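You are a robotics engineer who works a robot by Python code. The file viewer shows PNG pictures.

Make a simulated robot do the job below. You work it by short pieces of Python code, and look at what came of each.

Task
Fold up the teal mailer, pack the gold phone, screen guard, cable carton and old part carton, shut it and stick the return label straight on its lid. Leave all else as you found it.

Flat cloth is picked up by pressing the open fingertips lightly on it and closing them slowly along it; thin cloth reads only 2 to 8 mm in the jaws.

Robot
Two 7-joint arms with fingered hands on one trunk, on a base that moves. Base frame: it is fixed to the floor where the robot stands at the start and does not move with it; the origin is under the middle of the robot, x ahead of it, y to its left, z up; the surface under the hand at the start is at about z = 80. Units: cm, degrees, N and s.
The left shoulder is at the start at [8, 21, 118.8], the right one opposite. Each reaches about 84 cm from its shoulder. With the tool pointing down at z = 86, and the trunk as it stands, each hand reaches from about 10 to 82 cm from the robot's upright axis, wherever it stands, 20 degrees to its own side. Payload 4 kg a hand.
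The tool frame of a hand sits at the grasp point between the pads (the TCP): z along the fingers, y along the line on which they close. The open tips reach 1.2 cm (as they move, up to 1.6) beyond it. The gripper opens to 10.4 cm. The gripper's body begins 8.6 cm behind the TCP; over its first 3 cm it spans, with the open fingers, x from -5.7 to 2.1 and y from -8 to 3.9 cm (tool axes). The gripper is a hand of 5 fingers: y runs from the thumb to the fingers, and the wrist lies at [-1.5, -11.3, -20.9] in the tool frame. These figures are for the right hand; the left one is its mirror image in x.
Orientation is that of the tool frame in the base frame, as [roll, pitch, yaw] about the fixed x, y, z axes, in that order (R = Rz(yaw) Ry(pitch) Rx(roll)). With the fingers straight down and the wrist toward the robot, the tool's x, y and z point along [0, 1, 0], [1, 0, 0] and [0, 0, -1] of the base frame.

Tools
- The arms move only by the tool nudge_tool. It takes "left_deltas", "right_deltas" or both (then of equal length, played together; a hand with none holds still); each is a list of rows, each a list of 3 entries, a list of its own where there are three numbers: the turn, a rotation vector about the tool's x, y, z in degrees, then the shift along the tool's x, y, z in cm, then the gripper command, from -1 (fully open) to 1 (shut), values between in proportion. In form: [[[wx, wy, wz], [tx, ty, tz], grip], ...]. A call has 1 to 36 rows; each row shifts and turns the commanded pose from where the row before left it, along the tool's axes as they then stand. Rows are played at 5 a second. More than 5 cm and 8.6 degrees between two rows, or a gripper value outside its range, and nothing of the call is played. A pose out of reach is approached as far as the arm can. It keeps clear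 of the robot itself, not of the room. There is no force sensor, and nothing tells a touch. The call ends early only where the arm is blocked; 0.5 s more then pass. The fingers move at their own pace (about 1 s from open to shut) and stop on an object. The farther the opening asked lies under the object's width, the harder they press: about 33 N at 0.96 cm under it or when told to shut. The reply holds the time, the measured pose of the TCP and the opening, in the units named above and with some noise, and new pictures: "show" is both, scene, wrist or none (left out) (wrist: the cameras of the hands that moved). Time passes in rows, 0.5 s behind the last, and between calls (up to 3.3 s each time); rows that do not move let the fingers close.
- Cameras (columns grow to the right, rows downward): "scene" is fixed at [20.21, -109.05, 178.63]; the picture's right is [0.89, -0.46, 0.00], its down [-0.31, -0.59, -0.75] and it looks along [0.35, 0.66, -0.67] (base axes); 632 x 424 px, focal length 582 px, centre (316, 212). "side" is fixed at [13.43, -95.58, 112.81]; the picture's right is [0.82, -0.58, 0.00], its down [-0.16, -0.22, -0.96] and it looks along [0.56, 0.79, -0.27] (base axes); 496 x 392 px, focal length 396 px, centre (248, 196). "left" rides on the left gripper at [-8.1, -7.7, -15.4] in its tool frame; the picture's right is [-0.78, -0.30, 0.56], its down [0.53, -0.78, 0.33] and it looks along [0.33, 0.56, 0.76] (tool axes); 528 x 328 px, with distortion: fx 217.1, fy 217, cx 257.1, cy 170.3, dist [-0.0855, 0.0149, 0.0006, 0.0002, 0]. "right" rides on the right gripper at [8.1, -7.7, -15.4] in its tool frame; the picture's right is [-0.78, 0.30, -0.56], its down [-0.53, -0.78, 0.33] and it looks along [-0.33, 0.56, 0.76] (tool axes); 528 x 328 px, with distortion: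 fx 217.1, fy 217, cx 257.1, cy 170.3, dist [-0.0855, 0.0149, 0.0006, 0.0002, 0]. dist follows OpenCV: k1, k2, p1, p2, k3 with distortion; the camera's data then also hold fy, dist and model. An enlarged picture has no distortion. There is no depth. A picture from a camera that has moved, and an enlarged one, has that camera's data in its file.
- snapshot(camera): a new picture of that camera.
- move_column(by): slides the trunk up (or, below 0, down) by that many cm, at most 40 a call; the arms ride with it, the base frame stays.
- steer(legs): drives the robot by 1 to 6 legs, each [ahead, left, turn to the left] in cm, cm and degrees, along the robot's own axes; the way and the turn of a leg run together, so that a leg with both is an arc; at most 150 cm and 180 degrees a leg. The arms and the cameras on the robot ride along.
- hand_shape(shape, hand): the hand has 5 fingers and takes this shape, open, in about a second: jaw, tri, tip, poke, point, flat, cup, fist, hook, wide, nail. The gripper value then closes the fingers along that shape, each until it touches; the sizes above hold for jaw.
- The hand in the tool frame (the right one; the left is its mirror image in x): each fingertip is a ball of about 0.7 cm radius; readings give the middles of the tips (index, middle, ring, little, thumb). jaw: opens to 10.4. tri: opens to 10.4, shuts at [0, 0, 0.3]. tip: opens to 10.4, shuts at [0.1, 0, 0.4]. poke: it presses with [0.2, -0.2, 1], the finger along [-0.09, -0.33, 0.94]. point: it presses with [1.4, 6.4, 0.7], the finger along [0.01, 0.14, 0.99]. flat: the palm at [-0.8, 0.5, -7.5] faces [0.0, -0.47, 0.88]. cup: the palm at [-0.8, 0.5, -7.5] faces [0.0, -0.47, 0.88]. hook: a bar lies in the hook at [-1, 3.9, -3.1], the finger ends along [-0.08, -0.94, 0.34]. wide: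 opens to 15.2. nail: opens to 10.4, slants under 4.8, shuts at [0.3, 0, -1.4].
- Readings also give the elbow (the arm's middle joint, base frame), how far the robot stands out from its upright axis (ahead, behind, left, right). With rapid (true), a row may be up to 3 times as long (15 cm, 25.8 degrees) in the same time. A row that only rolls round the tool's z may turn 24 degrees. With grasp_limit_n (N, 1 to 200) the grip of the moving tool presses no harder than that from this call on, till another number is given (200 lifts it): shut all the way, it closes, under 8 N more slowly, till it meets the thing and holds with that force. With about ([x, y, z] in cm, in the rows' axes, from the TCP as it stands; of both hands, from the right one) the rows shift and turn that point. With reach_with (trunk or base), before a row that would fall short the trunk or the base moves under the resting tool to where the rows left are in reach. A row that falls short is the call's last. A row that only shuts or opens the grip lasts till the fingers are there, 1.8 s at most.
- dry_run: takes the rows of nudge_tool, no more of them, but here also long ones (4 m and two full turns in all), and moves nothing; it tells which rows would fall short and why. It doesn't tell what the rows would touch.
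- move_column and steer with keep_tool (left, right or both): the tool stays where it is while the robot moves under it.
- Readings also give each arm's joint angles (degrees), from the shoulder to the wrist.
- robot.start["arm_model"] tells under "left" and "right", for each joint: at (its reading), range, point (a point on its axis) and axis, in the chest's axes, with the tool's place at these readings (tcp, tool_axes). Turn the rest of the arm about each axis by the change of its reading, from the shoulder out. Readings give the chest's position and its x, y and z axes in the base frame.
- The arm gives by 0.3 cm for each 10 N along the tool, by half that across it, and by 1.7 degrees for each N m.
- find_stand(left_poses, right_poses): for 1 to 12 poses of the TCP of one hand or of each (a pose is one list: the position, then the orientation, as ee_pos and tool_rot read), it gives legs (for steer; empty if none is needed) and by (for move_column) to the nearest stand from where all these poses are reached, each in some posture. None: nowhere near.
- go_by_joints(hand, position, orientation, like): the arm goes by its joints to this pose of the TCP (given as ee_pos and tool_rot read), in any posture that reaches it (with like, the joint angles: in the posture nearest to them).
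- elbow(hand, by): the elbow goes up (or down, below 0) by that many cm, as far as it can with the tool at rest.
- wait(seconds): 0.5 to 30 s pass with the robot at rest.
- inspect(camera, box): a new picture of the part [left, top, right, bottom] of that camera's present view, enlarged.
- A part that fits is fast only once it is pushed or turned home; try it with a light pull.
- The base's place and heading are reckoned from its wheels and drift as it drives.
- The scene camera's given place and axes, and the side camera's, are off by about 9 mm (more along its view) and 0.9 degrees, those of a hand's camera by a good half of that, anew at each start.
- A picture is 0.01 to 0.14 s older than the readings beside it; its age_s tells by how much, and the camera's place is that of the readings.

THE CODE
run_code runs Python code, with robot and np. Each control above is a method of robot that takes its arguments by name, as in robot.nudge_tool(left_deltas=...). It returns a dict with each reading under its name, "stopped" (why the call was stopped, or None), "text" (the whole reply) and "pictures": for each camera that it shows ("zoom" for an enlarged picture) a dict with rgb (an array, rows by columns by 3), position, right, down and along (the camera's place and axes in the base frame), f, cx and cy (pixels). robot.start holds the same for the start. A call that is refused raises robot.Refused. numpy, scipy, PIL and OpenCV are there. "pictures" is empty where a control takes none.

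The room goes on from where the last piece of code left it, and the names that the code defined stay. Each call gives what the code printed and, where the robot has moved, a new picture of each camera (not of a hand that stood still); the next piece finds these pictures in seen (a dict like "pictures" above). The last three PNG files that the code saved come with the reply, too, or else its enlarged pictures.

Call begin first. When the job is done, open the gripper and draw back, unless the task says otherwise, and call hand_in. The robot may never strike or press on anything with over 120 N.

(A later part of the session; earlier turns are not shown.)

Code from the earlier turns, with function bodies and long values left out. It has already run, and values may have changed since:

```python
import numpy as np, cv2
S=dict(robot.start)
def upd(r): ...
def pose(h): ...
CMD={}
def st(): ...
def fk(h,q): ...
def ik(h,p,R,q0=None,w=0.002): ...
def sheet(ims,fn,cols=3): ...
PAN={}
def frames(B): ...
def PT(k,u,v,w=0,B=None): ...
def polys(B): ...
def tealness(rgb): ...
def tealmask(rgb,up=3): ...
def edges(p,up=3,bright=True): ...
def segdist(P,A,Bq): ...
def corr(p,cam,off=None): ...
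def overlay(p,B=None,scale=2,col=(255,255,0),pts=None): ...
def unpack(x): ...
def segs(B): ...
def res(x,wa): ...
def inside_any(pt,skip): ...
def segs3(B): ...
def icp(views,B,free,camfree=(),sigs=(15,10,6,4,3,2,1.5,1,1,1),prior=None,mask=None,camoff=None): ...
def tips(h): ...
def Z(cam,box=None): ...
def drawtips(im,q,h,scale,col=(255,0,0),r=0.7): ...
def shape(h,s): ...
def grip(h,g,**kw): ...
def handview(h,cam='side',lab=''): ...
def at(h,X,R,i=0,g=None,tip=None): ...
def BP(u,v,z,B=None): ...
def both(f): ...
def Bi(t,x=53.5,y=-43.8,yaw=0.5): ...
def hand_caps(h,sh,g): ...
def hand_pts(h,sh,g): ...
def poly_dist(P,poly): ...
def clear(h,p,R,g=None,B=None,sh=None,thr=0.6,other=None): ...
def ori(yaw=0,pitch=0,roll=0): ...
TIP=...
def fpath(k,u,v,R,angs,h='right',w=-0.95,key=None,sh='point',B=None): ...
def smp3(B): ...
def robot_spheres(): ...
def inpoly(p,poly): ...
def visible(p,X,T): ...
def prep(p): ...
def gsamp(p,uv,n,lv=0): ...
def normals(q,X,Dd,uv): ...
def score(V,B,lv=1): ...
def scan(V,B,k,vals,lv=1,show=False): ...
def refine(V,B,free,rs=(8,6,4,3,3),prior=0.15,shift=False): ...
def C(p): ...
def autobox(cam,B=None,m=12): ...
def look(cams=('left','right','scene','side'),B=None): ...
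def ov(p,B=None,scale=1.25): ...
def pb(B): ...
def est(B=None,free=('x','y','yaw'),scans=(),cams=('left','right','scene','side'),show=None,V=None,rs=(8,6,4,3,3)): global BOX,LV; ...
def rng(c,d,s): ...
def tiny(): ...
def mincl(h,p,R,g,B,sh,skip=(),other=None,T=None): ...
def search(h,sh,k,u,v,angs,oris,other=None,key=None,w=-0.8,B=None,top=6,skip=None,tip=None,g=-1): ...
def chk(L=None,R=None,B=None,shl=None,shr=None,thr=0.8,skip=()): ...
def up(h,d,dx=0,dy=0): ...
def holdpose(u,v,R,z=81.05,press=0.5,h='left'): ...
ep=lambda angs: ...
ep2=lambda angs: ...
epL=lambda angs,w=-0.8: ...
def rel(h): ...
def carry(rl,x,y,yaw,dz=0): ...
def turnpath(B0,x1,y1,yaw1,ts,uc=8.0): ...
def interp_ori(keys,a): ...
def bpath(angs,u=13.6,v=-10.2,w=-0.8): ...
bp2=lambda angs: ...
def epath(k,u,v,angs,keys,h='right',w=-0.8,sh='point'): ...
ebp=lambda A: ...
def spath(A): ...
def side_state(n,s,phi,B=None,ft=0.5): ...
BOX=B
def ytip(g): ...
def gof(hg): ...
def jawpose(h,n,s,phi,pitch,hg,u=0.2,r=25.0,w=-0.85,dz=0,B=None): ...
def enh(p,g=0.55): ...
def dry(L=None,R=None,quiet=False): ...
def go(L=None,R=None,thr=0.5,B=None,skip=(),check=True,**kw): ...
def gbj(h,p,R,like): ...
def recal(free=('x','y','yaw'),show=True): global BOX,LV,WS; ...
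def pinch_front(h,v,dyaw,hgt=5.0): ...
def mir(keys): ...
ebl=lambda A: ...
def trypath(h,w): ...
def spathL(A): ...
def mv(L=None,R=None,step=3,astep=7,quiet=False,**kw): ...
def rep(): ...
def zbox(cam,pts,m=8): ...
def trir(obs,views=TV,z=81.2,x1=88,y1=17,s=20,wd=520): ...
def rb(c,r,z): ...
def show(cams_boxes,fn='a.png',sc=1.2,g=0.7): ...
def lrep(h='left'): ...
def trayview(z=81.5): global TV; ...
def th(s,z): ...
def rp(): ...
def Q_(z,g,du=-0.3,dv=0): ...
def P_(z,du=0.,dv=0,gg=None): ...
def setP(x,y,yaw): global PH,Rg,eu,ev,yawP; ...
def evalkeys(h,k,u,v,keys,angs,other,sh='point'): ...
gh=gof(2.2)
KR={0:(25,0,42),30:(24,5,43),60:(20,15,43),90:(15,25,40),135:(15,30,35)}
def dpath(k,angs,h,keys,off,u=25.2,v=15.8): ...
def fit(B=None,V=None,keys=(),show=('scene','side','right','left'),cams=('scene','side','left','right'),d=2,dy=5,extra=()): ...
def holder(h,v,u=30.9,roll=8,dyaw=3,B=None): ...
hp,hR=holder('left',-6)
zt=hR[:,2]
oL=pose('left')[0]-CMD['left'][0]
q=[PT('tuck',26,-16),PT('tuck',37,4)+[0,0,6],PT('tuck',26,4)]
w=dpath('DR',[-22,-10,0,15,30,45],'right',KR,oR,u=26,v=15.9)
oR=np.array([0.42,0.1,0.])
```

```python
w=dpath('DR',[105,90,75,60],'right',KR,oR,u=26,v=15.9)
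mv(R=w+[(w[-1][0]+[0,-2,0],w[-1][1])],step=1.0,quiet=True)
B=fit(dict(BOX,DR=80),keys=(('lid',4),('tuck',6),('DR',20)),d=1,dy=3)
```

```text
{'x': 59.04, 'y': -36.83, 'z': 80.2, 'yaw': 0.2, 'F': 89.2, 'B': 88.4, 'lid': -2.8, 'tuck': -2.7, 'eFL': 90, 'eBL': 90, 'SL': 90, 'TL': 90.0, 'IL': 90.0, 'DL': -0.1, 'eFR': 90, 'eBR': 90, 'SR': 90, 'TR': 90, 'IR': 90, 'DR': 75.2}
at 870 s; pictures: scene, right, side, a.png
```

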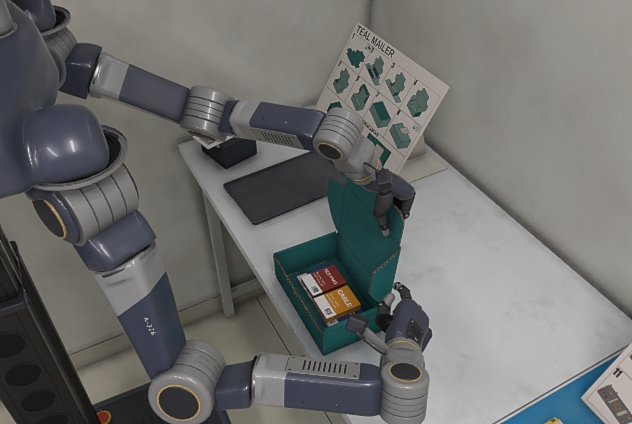

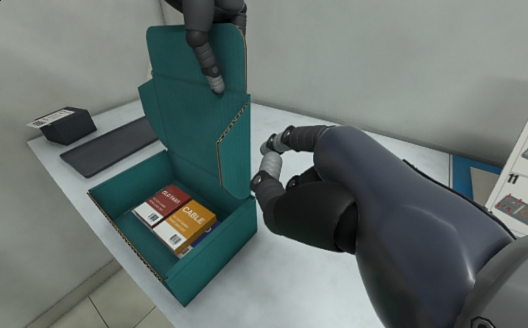

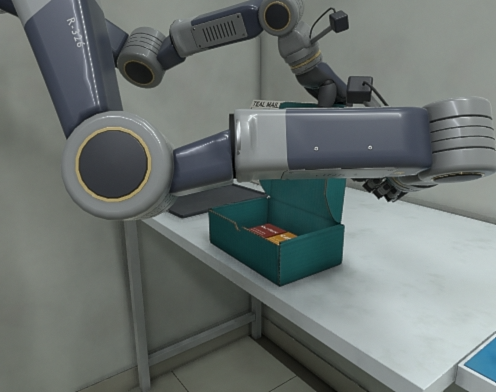

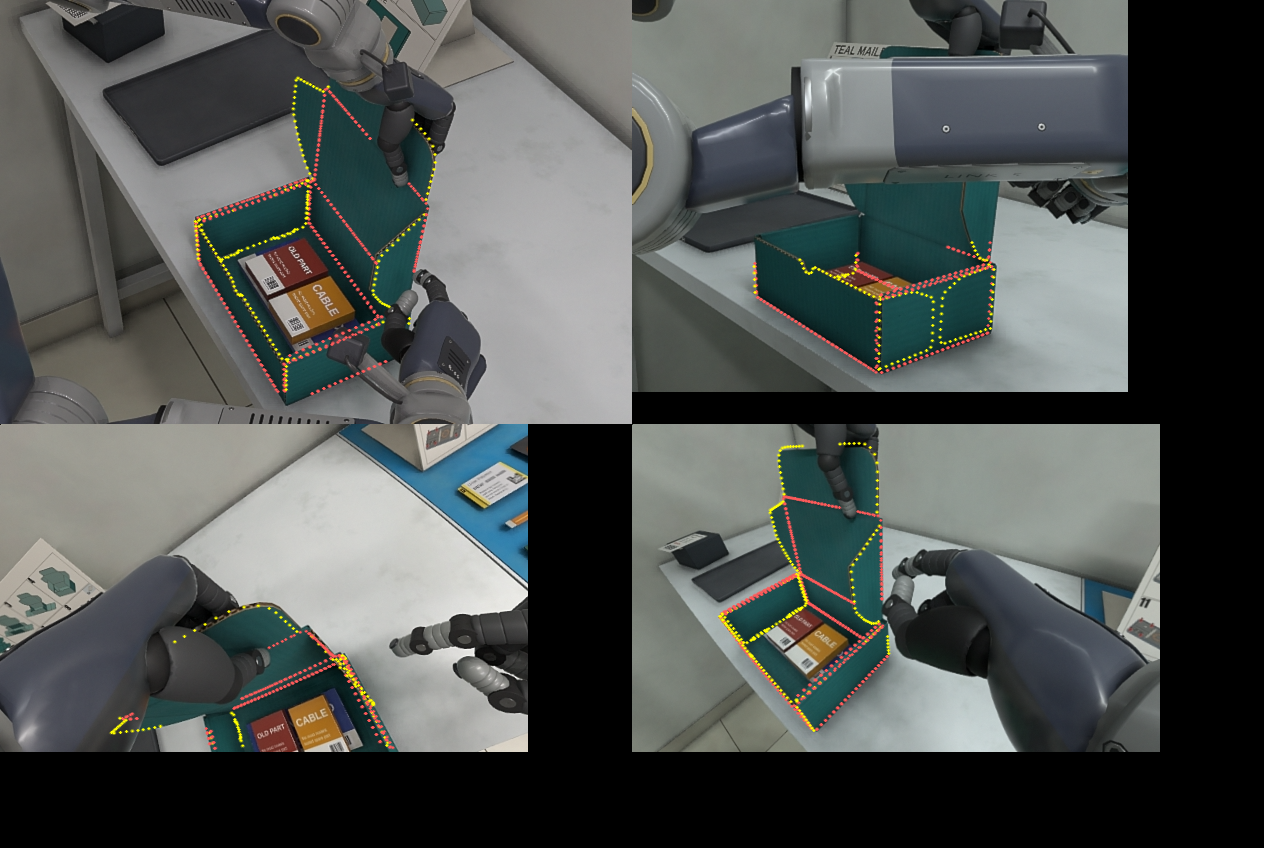

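```python
KR[150]=(15,30,35)
mv(R=dpath('DR',[65,80,95,110,122,130,136],'right',KR,oR,u=26,v=15.9),step=0.8,quiet=True)
B=fit(dict(BOX,DR=133),keys=(('lid',4),('tuck',6),('DR',10)),d=1,dy=3,show=None)
w=dpath('DR',[120,105,90,75],'right',KR,oR,u=26,v=15.9)
mv(R=w+[(w[-1][0]+[0,-2,0],w[-1][1])],step=1.0,quiet=True)
B=fit(dict(BOX,DR=90),keys=(('lid',4),('tuck',6),('DR',15)),d=1,dy=3)
```

```text
{'x': 59.23, 'y': -36.76, 'z': 80.2, 'yaw': 0.7, 'F': 89.2, 'B': 88.4, 'lid': -2.6, 'tuck': -7.6, 'eFL': 90, 'eBL': 90, 'SL': 90, 'TL': 90.0, 'IL': 90.0, 'DL': -0.1, 'eFR': 90, 'eBR': 90, 'SR': 90, 'TR': 90, 'IR': 90, 'DR': 134.2}
{'x': 59.17, 'y': -36.73, 'z': 80.2, 'yaw': 0.5, 'F': 89.2, 'B': 88.4, 'lid': -2.5, 'tuck': -5.4, 'eFL': 90, 'eBL': 90, 'SL': 90, 'TL': 90.0, 'IL': 90.0, 'DL': -0.1, 'eFR': 90, 'eBR': 90, 'SR': 90, 'TR': 90, 'IR': 90, 'DR': 88.1}
at 876 s; pictures: scene, right, side, a.png
```

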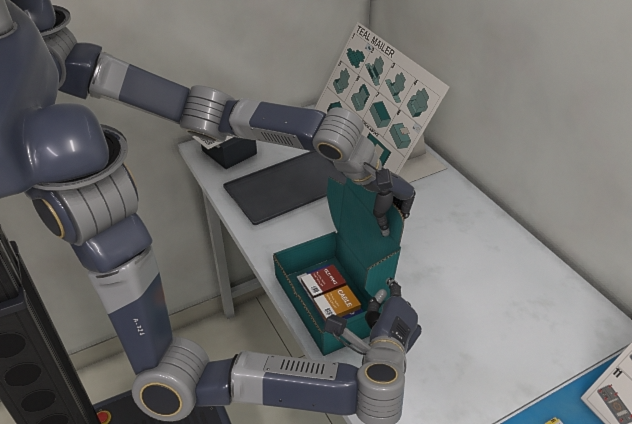

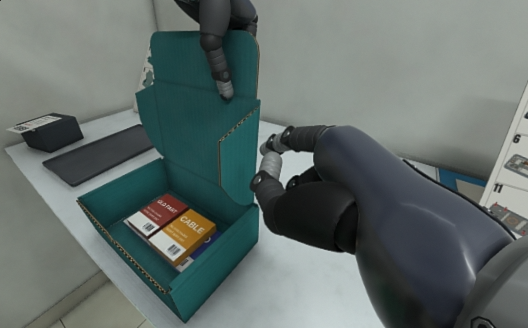

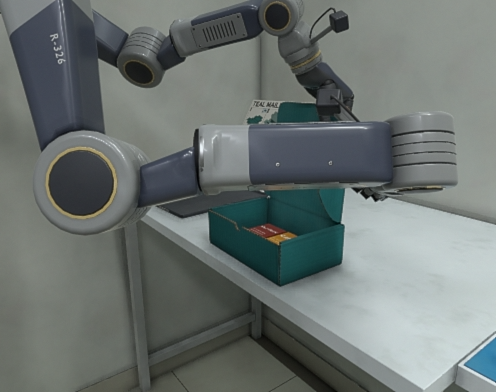

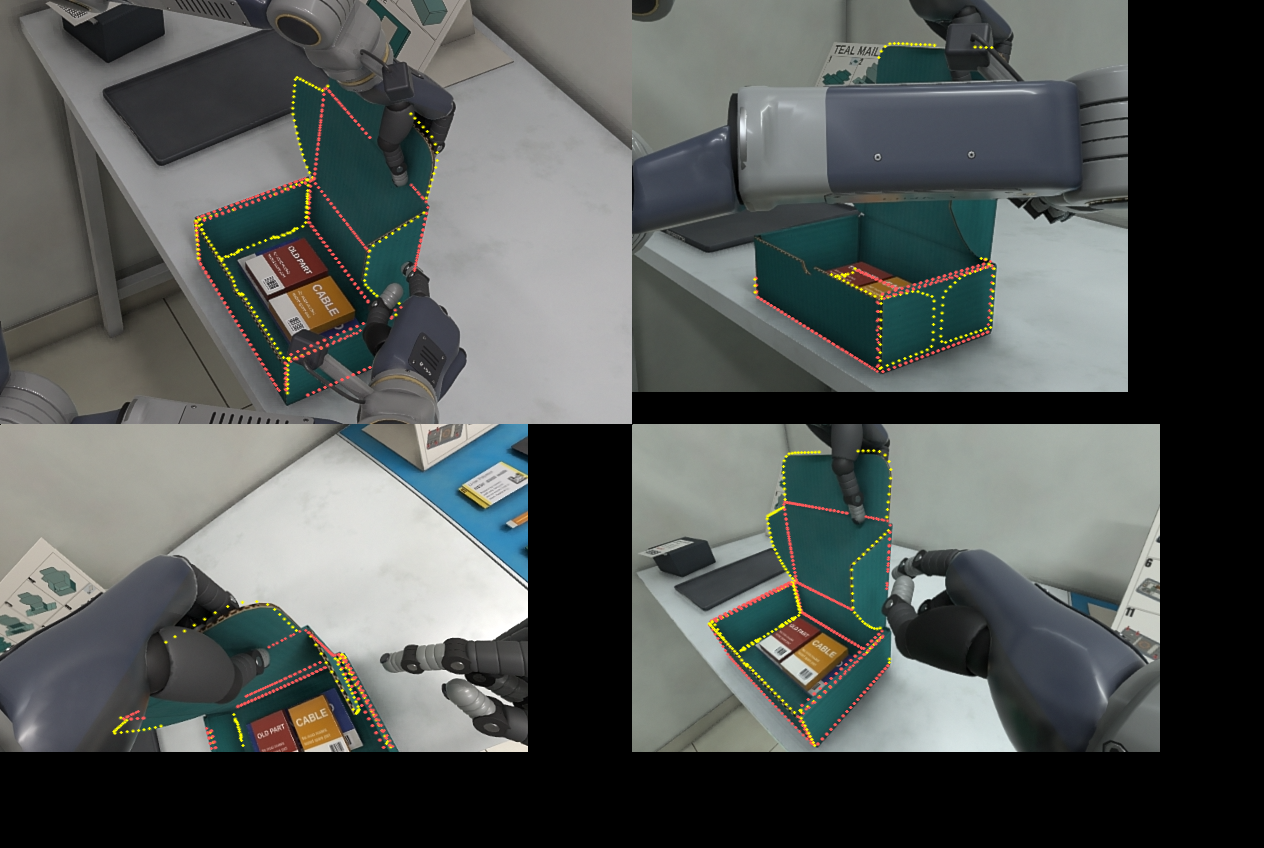

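```python
mv(R=dpath('DR',[80,95,110,122,132,137,141],'right',KR,oR,u=26,v=15.9),step=0.8,quiet=True)
w=dpath('DR',[120,105,90,75],'right',KR,oR,u=26,v=15.9)
mv(R=w+[(w[-1][0]+[0,-2,0],w[-1][1]),(w[-1][0]+[-3,-12,5],w[-1][1])],step=1.5,quiet=True)
p0,R0=CMD['left']
mv(L=[(p0-0.4*zt,R0,1)],step=0.4,quiet=True); grip('left',gh,grasp_limit_n=200)
go(L=[(p0-9.5*zt,R0,gh),(np.array([60,-25,113.]),ori(0,0,-10),gh),(np.array([54,-12,105.]),ori(-10,10,-25),gh)],step=3,check=False)
B=fit(dict(BOX,DR=91,tuck=0),keys=(('lid',4),('tuck',6),('DR',10),('DL',6)),d=1,dy=3)
```

```text
left jaw [ 54.27 -11.86 104.95] [169.1  24.7  75.7] op 2.84 err [ 0.27  0.14 -0.05] [-0.1  0.1  0.3] q [ 55   7 -48 125  36 -84   3] elb [ 19  -1 101]
right point [ 55.47 -64.03 101.19] [154.1 -38.4 124.4] op 0.01 err [0.45 0.15 0.12] [-0.1 -0.1  0.1] q [ 74  39 -32  60  90 -99 -47] elb [ 23 -63 106]
{'x': 58.61, 'y': -37.95, 'z': 80.2, 'yaw': 7.4, 'F': 89.2, 'B': 88.4, 'lid': -2.5, 'tuck': 1.2, 'eFL': 90, 'eBL': 90, 'SL': 90, 'TL': 90.0, 'IL': 90.0, 'DL': 0.6, 'eFR': 90, 'eBR': 90, 'SR': 90, 'TR': 90, 'IR': 90, 'DR': 97.0}
at 890 s; pictures: scene, right, left, side, a.png
```

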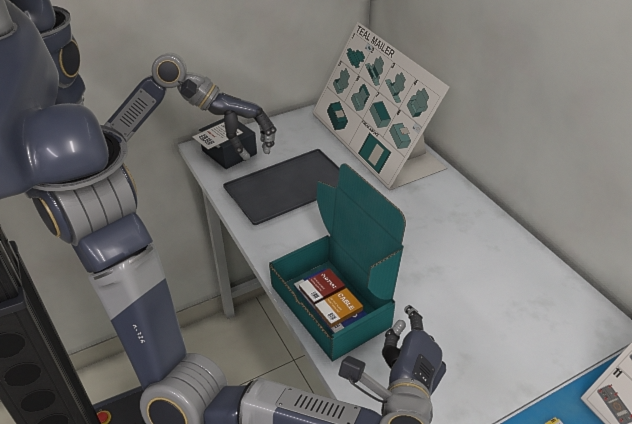

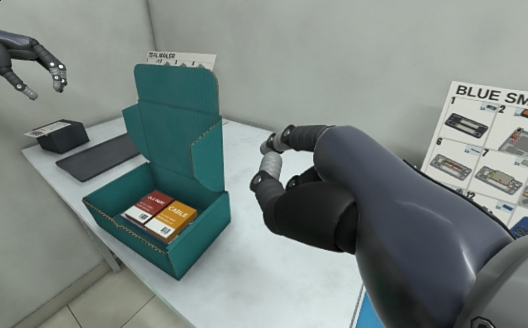

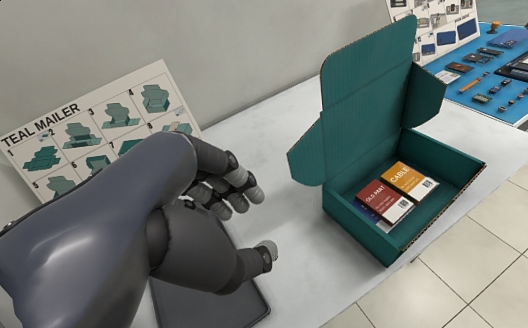

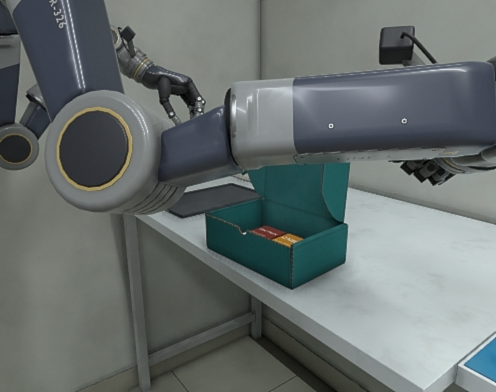

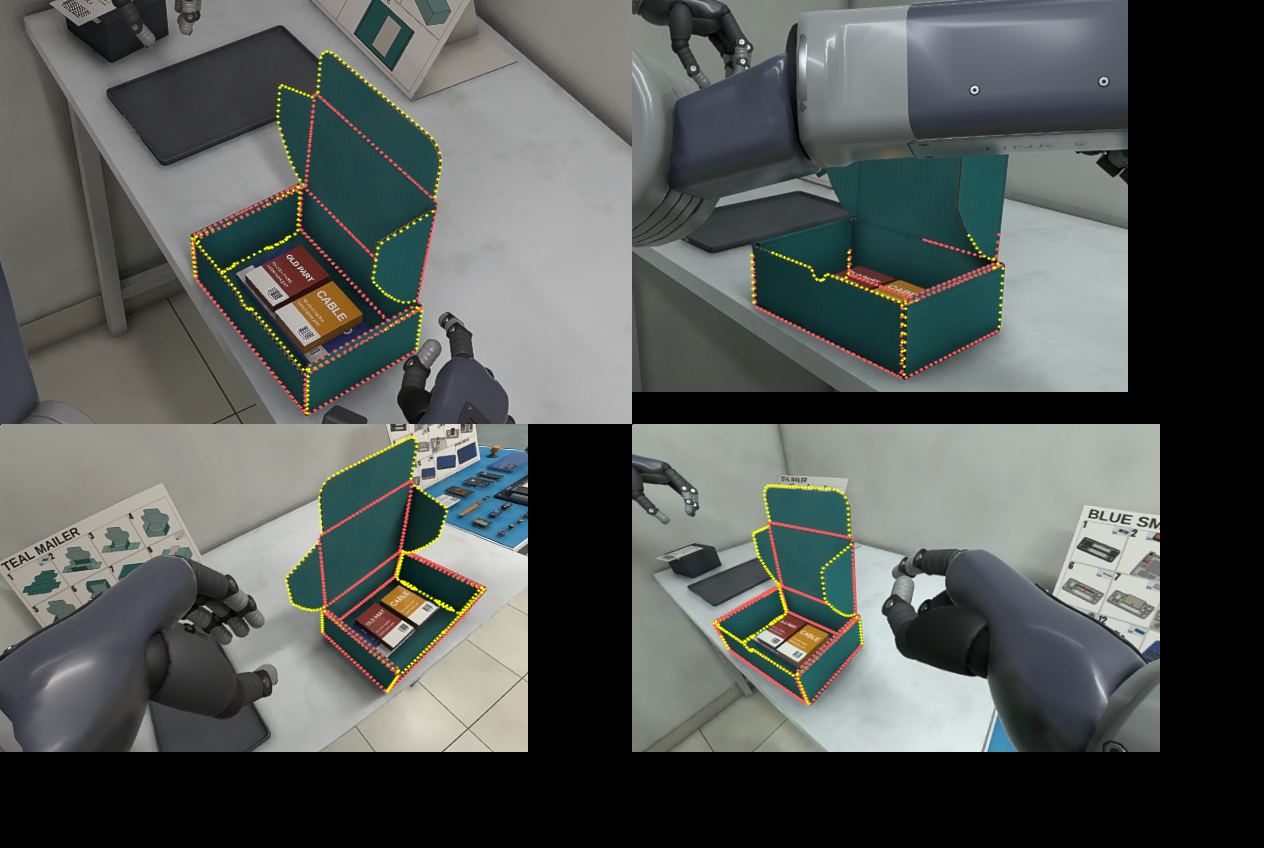

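```python
KL={a:(-k[0],k[1],-k[2]) for a,k in KR.items()}
def armrep(h,p,R,q0=None):
    q,e=ik(h,p,R,q0); return q.round(0),round(e,2),fk(h,q)[2][3:6].round(0).tolist()
for yb in (-37,-32,-27):
    Bt=dict(BOX,x=61,y=yb,yaw=0)
    print('box y',yb,'holder',armrep('right',*holder('right',-6,B=Bt),q0=[-25,66,-48,46,20,-77,62]))
    for a in (-20,45,90,138):
        R_=interp_ori(KL,a); X=PT('DL',26,15.9,-0.8,dict(Bt,DL=a)); p=X-R_@TIP['point','left']
        print('  ',a,p.round(1),armrep('left',p,R_,q0=[60,25,-35,70,80,-85,-45]))
tiny()
```

```text
box y -37 holder (array([ 16.,  48., -46.,  86.,  21., -86.,  41.]), np.float64(0.0), [[40.0, -52.0, 110.0], [45.0, -46.0, 115.0], [60.0, -35.0, 125.0]])
   -20 [ 67.2 -18.3  97.5] (array([ 27.,  38., -41.,  68.,  70., -69.,  -6.]), np.float64(0.0), [[35.0, 6.0, 106.0], [43.0, 4.0, 109.0], [63.0, 0.0, 112.0]])
   45 [ 61.7 -19.   96.9] (array([ 39.,  20., -44.,  86.,  66., -65., -13.]), np.float64(0.0), [[26.0, 4.0, 102.0], [35.0, 2.0, 105.0], [55.0, 0.0, 109.0]])
   90 [ 59.9 -23.2  95.7] (array([ 45.,   1., -49.,  94.,  63., -48., -31.]), np.float64(0.0), [[18.0, -3.0, 101.0], [27.0, -3.0, 103.0], [48.0, -5.0, 105.0]])
   138 [ 61.2 -27.3  95.3] (array([ 38.,   2., -54.,  91.,  58., -33., -29.]), np.float64(0.0), [[18.0, -2.0, 101.0], [28.0, -4.0, 103.0], [47.0, -10.0, 104.0]])
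box y -32 holder (array([  9.,  50., -48.,  82.,  19., -86.,  47.]), np.float64(0.0), [[42.0, -50.0, 111.0], [47.0, -43.0, 116.0], [60.0, -30.0, 125.0]])
   -20 [ 67.2 -13.3  97.5] (array([ 33.,  39., -40.,  67.,  72., -73., -11.]), np.float64(0.0), [[34.0, 8.0, 106.0], [43.0, 6.0, 109.0], [63.0, 5.0, 112.0]])
   45 [ 61.7 -14.   96.9] (array([ 44.,  21., -42.,  84.,  70., -71., -18.]), np.float64(0.0), [[26.0, 5.0, 102.0], [35.0, 5.0, 106.0], [55.0, 5.0, 109.0]])
   90 [ 59.9 -18.2  95.7] (array([ 50.,   1., -44.,  93.,  67., -57., -36.]), np.float64(0.0), [[18.0, -3.0, 101.0], [27.0, -2.0, 103.0], [48.0, 0.0, 105.0]])
   138 [ 61.2 -22.3  95.3] (array([ 46.,  -1., -50.,  93.,  64., -43., -39.]), np.float64(0.0), [[17.0, -3.0, 101.0], [27.0, -4.0, 103.0], [47.0, -5.0, 104.0]])
box y -27 holder (array([  1.,  54., -48.,  77.,  18., -86.,  53.]), np.float64(0.0), [[43.0, -47.0, 112.0], [48.0, -40.0, 117.0], [60.0, -25.0, 125.0]])
   -20 [67.2 -8.3 97.5] (array([ 37.,  41., -39.,  63.,  75., -78., -16.]), np.float64(0.0), [[34.0, 9.0, 107.0], [43.0, 9.0, 110.0], [63.0, 10.0, 112.0]])
   45 [61.7 -9.  96.9] (array([ 49.,  24., -40.,  81.,  73., -76., -23.]), np.float64(0.0), [[26.0, 6.0, 103.0], [35.0, 7.0, 106.0], [55.0, 10.0, 109.0]])
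   90 [ 59.9 -13.2  95.7] (array([ 54.,   3., -40.,  92.,  71., -65., -40.]), np.float64(0.0), [[19.0, -2.0, 101.0], [28.0, 0.0, 103.0], [48.0, 5.0, 105.0]])
   138 [ 61.2 -17.3  95.3] (array([ 51.,  -0., -44.,  93.,  68., -52., -44.]), np.float64(0.0), [[18.0, -3.0, 101.0], [27.0, -2.0, 103.0], [47.0, 0.0, 104.0]])
at 890 s; pictures: a.png
```

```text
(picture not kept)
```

```python
Rg=ori(BOX['yaw'],-2); pg=PT('F',-7.6-5.9,2.6,-0.1)-oL*0.6
go(L=[(pg+[-1,3,12],Rg,0.4),(pg+[0,0,6],Rg,0.4),(pg,Rg,0.4)],astep=8,step=2.5,quiet=True,thr=0.3); rp()
grip('left',1,grasp_limit_n=22); upd(robot.wait(seconds=0.5)); rp()
rl=rel('left'); B0=dict(BOX)
w=[carry(rl,B0['x']+(61.5-B0['x'])*t,B0['y']+(-32.5-B0['y'])*t,B0['yaw']+(0-B0['yaw'])*t) for t in (0.25,0.5,0.75,1)]
mv(L=w,step=0.8,astep=2,quiet=True); rp()
grip('left',0.4,grasp_limit_n=200)
p0,R0=CMD['left']
mv(L=[(p0+[0,0,6],R0,0.4),(p0+[-1,10,16],ori(-10,10,-20),0.4)],step=2.5,quiet=True)
B=fit(dict(BOX,x=61.5,y=-32.5,yaw=0),keys=(('lid',4),('tuck',6),('DR',10),('DL',6)),d=2,dy=8,extra=('F',))
```

```text
left clear
[ 0.36 -0.05  0.13] [[52.89, -36.87, 85.64], [52.89, -35.16, 85.63], [48.41, -36.76, 85.96]] [[-0.62, 2.13, 0.43], [1.08, 2.36, 0.43], [0.07, -2.3, 0.27]] op 2.98
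[0.62 0.01 0.11] [[51.74, -36.88, 85.7], [51.36, -35.25, 85.81], [50.31, -36.67, 85.79]] [[-0.5, 0.73, 0.41], [1.16, 0.55, 0.3], [-0.11, -0.67, 0.37]] op 0.0
[0.46 0.13 0.04] [[54.54, -30.56, 85.68], [54.48, -28.7, 85.74], [53.36, -29.95, 85.76]] [[-0.7, 0.6, 0.36], [1.16, 0.55, 0.3], [-0.09, -0.58, 0.32]] op 0.0
Traceback (most recent call last):
  File "code142", line 7, in fit
    b=scan(V,b,'y',rng(b['y'],d,0.4))
  File "code26", line 59, in scan
    sc=[score(V,dict(B,**{k:v}),lv) for v in vals];i=int(np.argmax(sc))
        ~~~~~^^^^^^^^^^^^^^^^^^^^^^
  File "code26", line 52, in score
    X,Dd,T=smp3(B);s=0
           ~~~~^^^
  File "code26", line 13, in smp3
    T=frames(B);M=np.array([T[k] for k in KL])[MK]
                            ~^^^
KeyError: 0
at 904 s; pictures: scene, left, side, 1224_zoom.png, 1225_zoom.png
```

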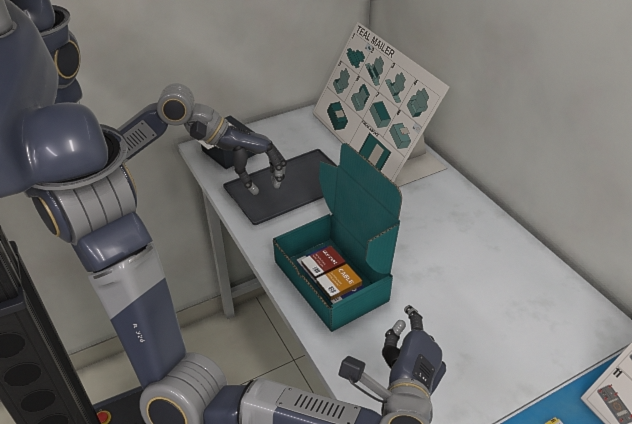

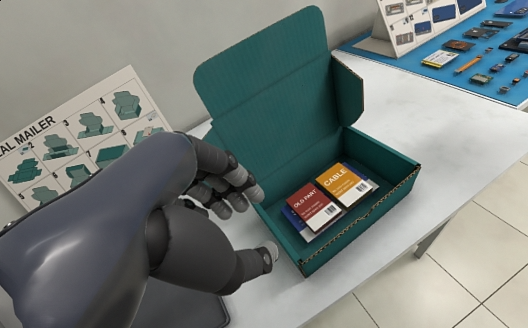

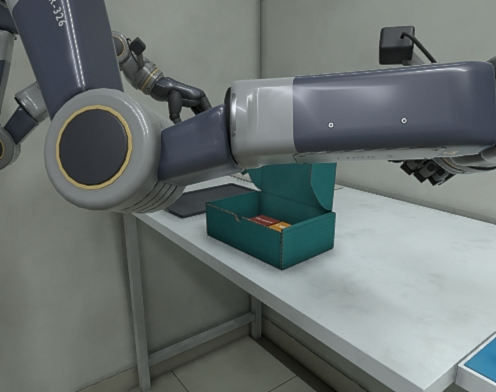

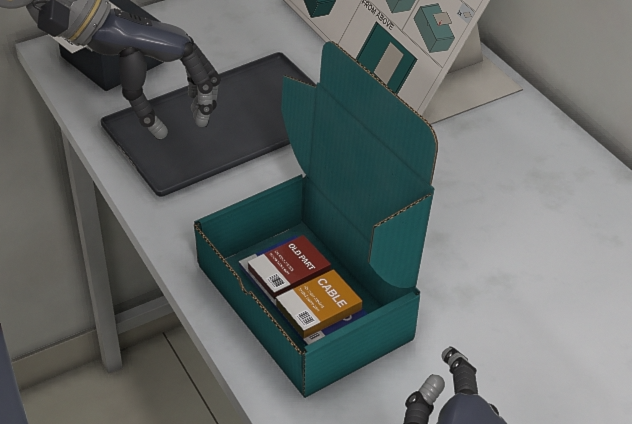

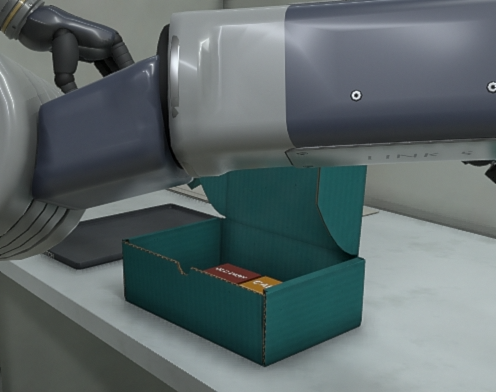

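```python
import linecache
src=''.join(linecache.getlines('code26'))
print([l for l in src.split('\n') if 'KL' in l])
KEYL=dict(KL)
KL=list(PAN)
tiny()
```

```text
['KL=list(PAN);MK=np.array([KL.index(s[0]) for s in SMP]);MP=np.array([[*s[1],-0.08,1] for s in SMP]);MD=np.array([[*s[2],0,0] for s in SMP]);MW=np.array([s[3] for s in SMP])', '    T=frames(B);M=np.array([T[k] for k in KL])[MK]', '    for i,k in enumerate(KL):']
at 904 s; pictures: a.png
```

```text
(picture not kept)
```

```python
B=fit(dict(BOX,x=61.3,y=-32.8,yaw=5),keys=(('lid',4),('tuck',6),('DR',10),('DL',6)),d=2,dy=6,extra=('F',))
```

```text
{'x': 62.01, 'y': -31.75, 'z': 80.2, 'yaw': 6.1, 'F': 89.5, 'B': 88.4, 'lid': -2.4, 'tuck': 4.3, 'eFL': 90, 'eBL': 90, 'SL': 90, 'TL': 90.0, 'IL': 90.0, 'DL': 1.5, 'eFR': 90, 'eBR': 90, 'SR': 90, 'TR': 90, 'IR': 90, 'DR': 96.7}
at 904 s; pictures: a.png
```

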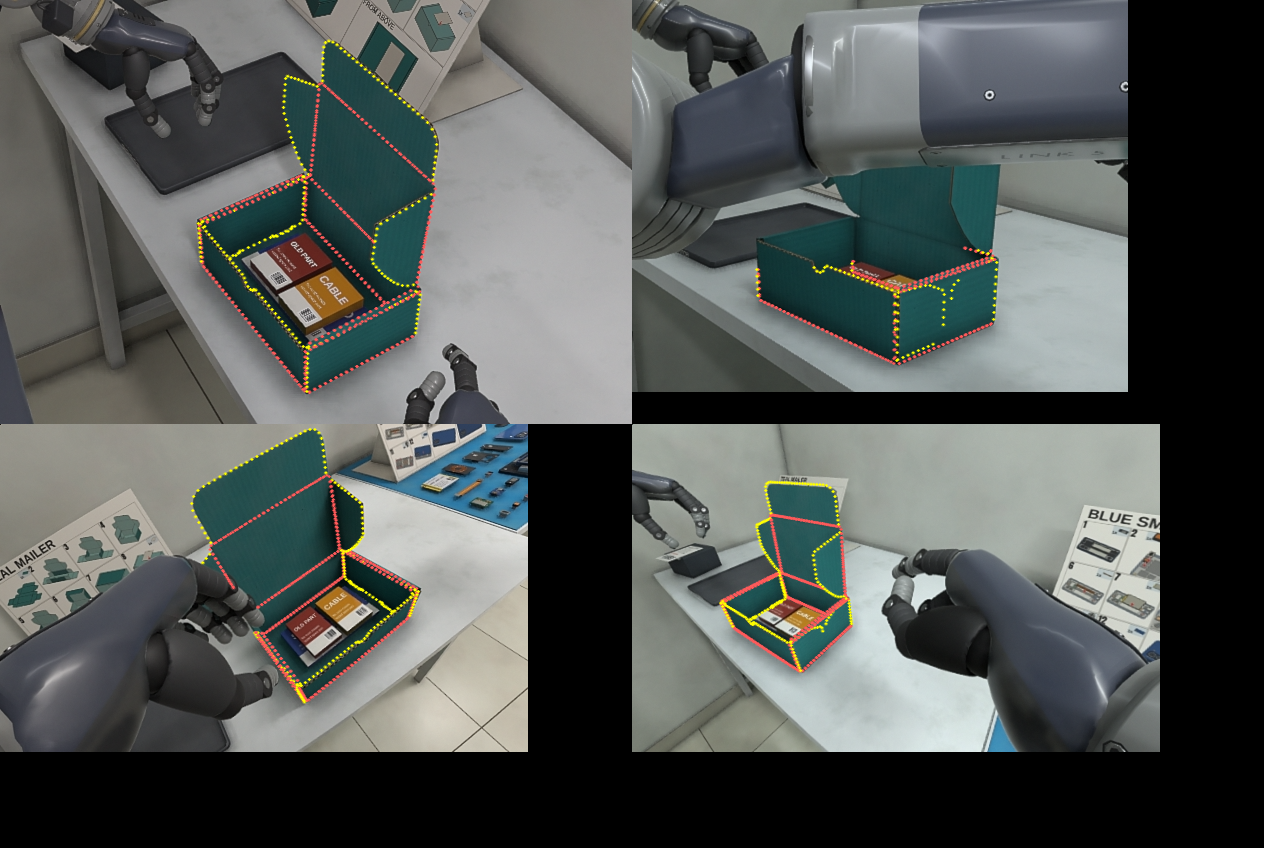

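```python
go(L=[(np.array([56,-4,101.]),ori(-20,5,-40),0.4)],step=3,quiet=True); shape('left','point')
go(R=[(np.array([52,-58,112.]),ori(10,10,20))],step=3,quiet=True); shape('right','jaw')
hp,hR=holder('right',-6,u=30.2,dyaw=0); zt=hR[:,2]
print(hp.round(1),clear('right',hp,hR,gh,sh='jaw',thr=0.8))
go(R=[(hp-11.5*zt+[-5,-10,0],hR,gh),(hp-9.7*zt-[0.4,0,0],hR,gh)],step=3,quiet=True)
oH=pose('right')[0]-CMD['right'][0]; oH[2]=0; print(oH)
mv(R=[(hp-oH,hR,gh)],step=1.5,quiet=True); st(); print(tips('right').round(2))
q=[PT('tuck',26,16),PT('tuck',37,-4)+[0,0,6],PT('tuck',26,-4)]
sheet([enh(zbox('scene',q),0.7),enh(Z('right'),0.7),enh(Z('left'),0.7)],'a.png',3)
```

```text
left clear
right clear
[ 70.1 -25.  102.8] {}
right clear
[0.31 0.01 0.  ]
left point [ 56.41  -3.72 101.07] [173.5  39.9  66.3] op 9.6 err [0.41 0.28 0.07] [-0.1  0.   0.5] q [ 64  23 -43  96  69 -90 -13] elb [ 22   6 103]
right jaw [ 69.97 -24.87 102.85] [-178.    -7.9   96.1] op 2.88 err [0.15 0.11 0.08] [-0.1  0.1  0.3] q [ 15  55 -59  82  29 -78  44] elb [ 42 -53 113]
[[ 72.05 -24.01 102.51]
 [ 72.27 -25.61 102.24]
 [ 72.45 -27.22 102.41]
 [ 72.81 -29.   103.4 ]
 [ 67.63 -25.2  102.62]]
at 916 s; pictures: scene, right, left, side, a.png
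```

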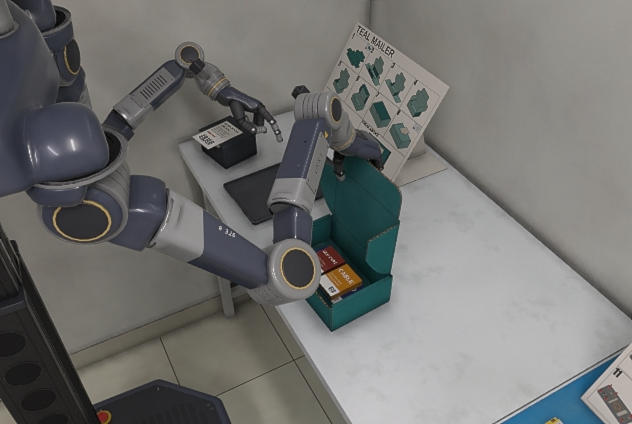

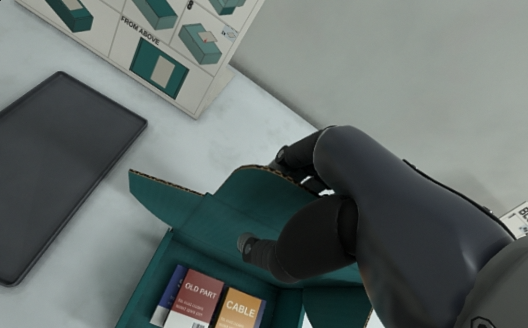

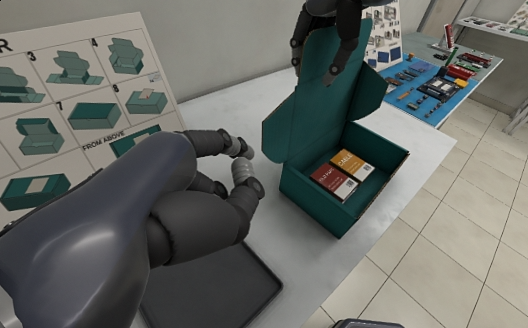

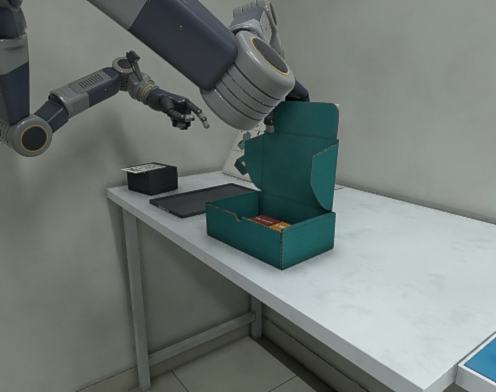

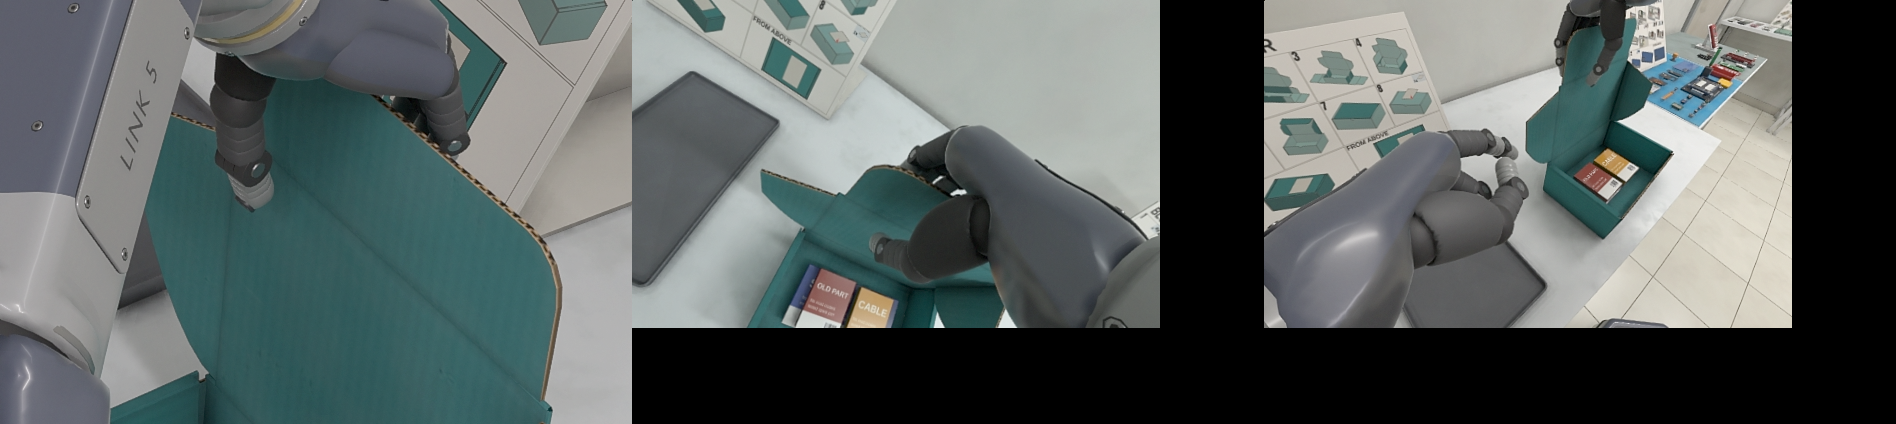

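```python
grip('right',1,grasp_limit_n=25); upd(robot.wait(seconds=0.5))
mv(R=[(hp-oH+0.4*zt,hR,1)],step=0.2,quiet=True); print(pose('right')[0]-CMD['right'][0],S['right_opening'])
B=fit(keys=(('lid',4),('tuck',6)),show=None,d=1,dy=4)
KEYL={a:(BOX['yaw']-k[0],k[1],-k[2]) for a,k in KR.items()}
oL=np.array([0.42,0.2,0])
w=dpath('DL',[-22,-10,0,15,30,45],'left',KEYL,oL,u=26,v=15.9)
print(trypath('left',[(w[0][0]+[0,5,0],w[0][1])]+w))
go(L=[(w[0][0]+[0,5,0],w[0][1]),w[0]],step=2,quiet=True,thr=0.2)
mv(L=w[1:],step=0.8,quiet=True); st()
B=fit(dict(BOX,DL=42),keys=(('lid',4),('tuck',6),('DL',20)),d=1,dy=4)
```

```text
[0.41 0.11 0.38] 0.0
{'x': 61.62, 'y': -31.32, 'z': 80.2, 'yaw': 2.5, 'F': 89.5, 'B': 88.4, 'lid': -2.3, 'tuck': 3.3, 'eFL': 90, 'eBL': 90, 'SL': 90, 'TL': 90.0, 'IL': 90.0, 'DL': 1.5, 'eFR': 90, 'eBR': 90, 'SR': 90, 'TR': 90, 'IR': 90, 'DR': 96.7}
every row is in reach
left clear
left point [ 61.61 -13.09  96.92] [166.7  42.2  62.1] op 0.03 err [0.53 0.47 0.07] [0.1 0.2 0.6] q [ 49  20 -46  86  69 -69 -16] elb [ 23   4 102]
right jaw [ 70.19 -24.85 102.74] [-178.1   -7.9   96.3] op 0.0 err [0.39 0.07 0.37] [-0.1 -0.   0.5] q [ 15  54 -59  81  29 -78  44] elb [ 41 -54 113]
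{'x': 61.58, 'y': -31.31, 'z': 80.2, 'yaw': 2.5, 'F': 89.5, 'B': 88.4, 'lid': -2.2, 'tuck': 3.3, 'eFL': 90, 'eBL': 90, 'SL': 90, 'TL': 90.0, 'IL': 90.0, 'DL': 36.8, 'eFR': 90, 'eBR': 90, 'SR': 90, 'TR': 90, 'IR': 90, 'DR': 96.7}
at 924 s; pictures: scene, right, left, side, a.png
```

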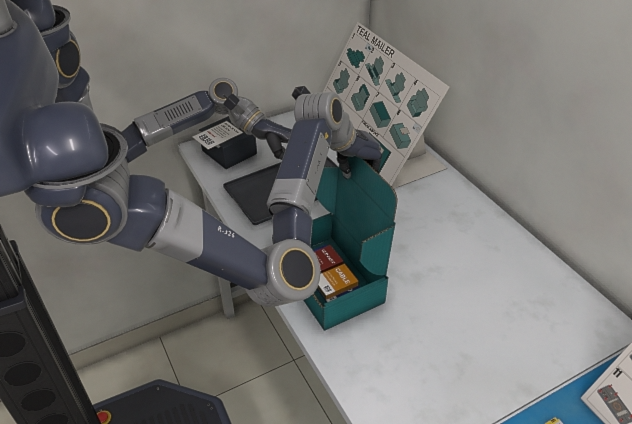

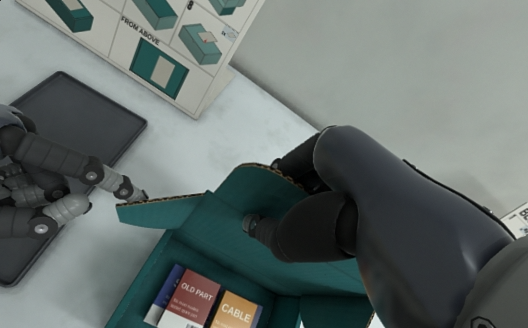

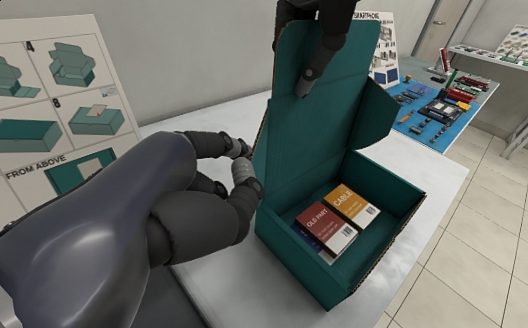

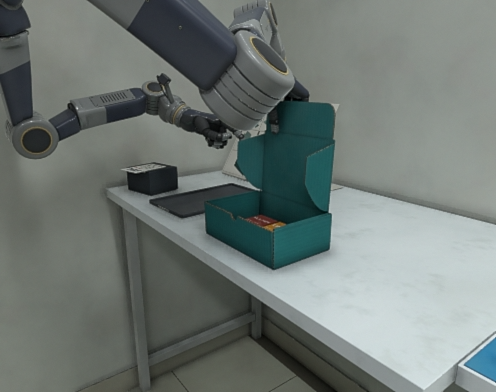

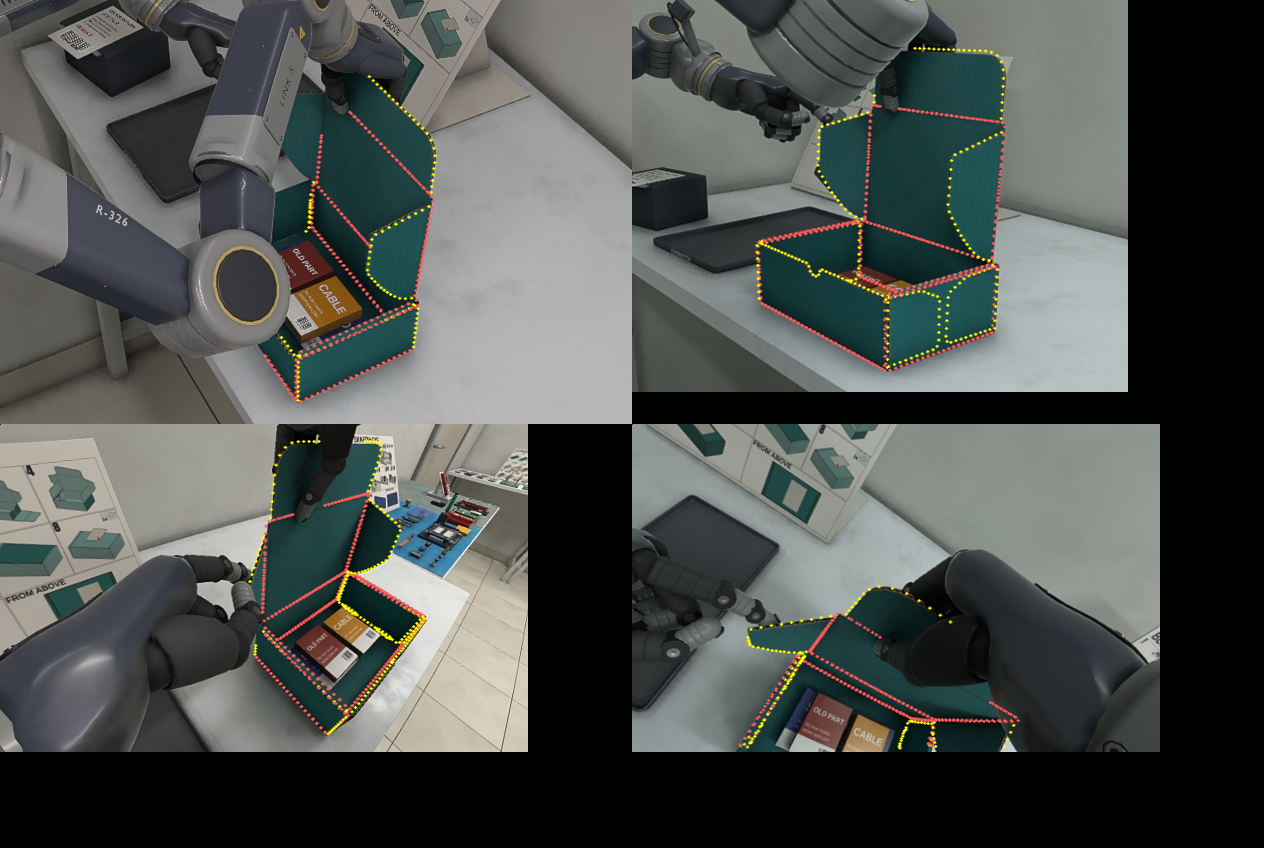

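```python
oL=np.array([0.5,0.42,0.05])
mv(L=dpath('DL',[55,70,85,100,112,122,132],'left',KEYL,oL,u=25.6,v=15.8),step=0.8,quiet=True); st()
B=fit(dict(BOX,DL=127),keys=(('lid',4),('tuck',6),('DL',15)),d=1,dy=3,show=None)
w=dpath('DL',[120,105,90,70],'left',KEYL,oL,u=25.6,v=15.8)
mv(L=w+[(w[-1][0]+[0,1.5,0],w[-1][1])],step=1.0,quiet=True)
B=fit(dict(BOX,DL=84),keys=(('lid',4),('tuck',6),('DL',15)),d=1,dy=3)
```

```text
left point [ 61.01 -21.35  94.82] [144.9  30.3  58.5] op 9.59 err [ 0.5   0.14 -0.04] [-0.2 -0.1  0.4] q [ 48  -4 -48  94  64 -43 -41] elb [ 15  -5 101]
right jaw [ 70.26 -24.85 102.73] [-178.2   -8.    96.3] op 0.0 err [0.46 0.07 0.36] [ 0.  -0.1  0.5] q [ 15  55 -59  81  29 -77  44] elb [ 42 -53 113]
{'x': 61.55, 'y': -31.31, 'z': 80.2, 'yaw': 2.5, 'F': 89.5, 'B': 88.4, 'lid': -2.6, 'tuck': 2.0, 'eFL': 90, 'eBL': 90, 'SL': 90, 'TL': 90.0, 'IL': 90.0, 'DL': 138.4, 'eFR': 90, 'eBR': 90, 'SR': 90, 'TR': 90, 'IR': 90, 'DR': 96.7}
{'x': 61.61, 'y': -31.29, 'z': 80.2, 'yaw': 2.6, 'F': 89.5, 'B': 88.4, 'lid': -2.5, 'tuck': 3.3, 'eFL': 90, 'eBL': 90, 'SL': 90, 'TL': 90.0, 'IL': 90.0, 'DL': 94.4, 'eFR': 90, 'eBR': 90, 'SR': 90, 'TR': 90, 'IR': 90, 'DR': 96.7}
at 930 s; pictures: scene, left, side, a.png
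```

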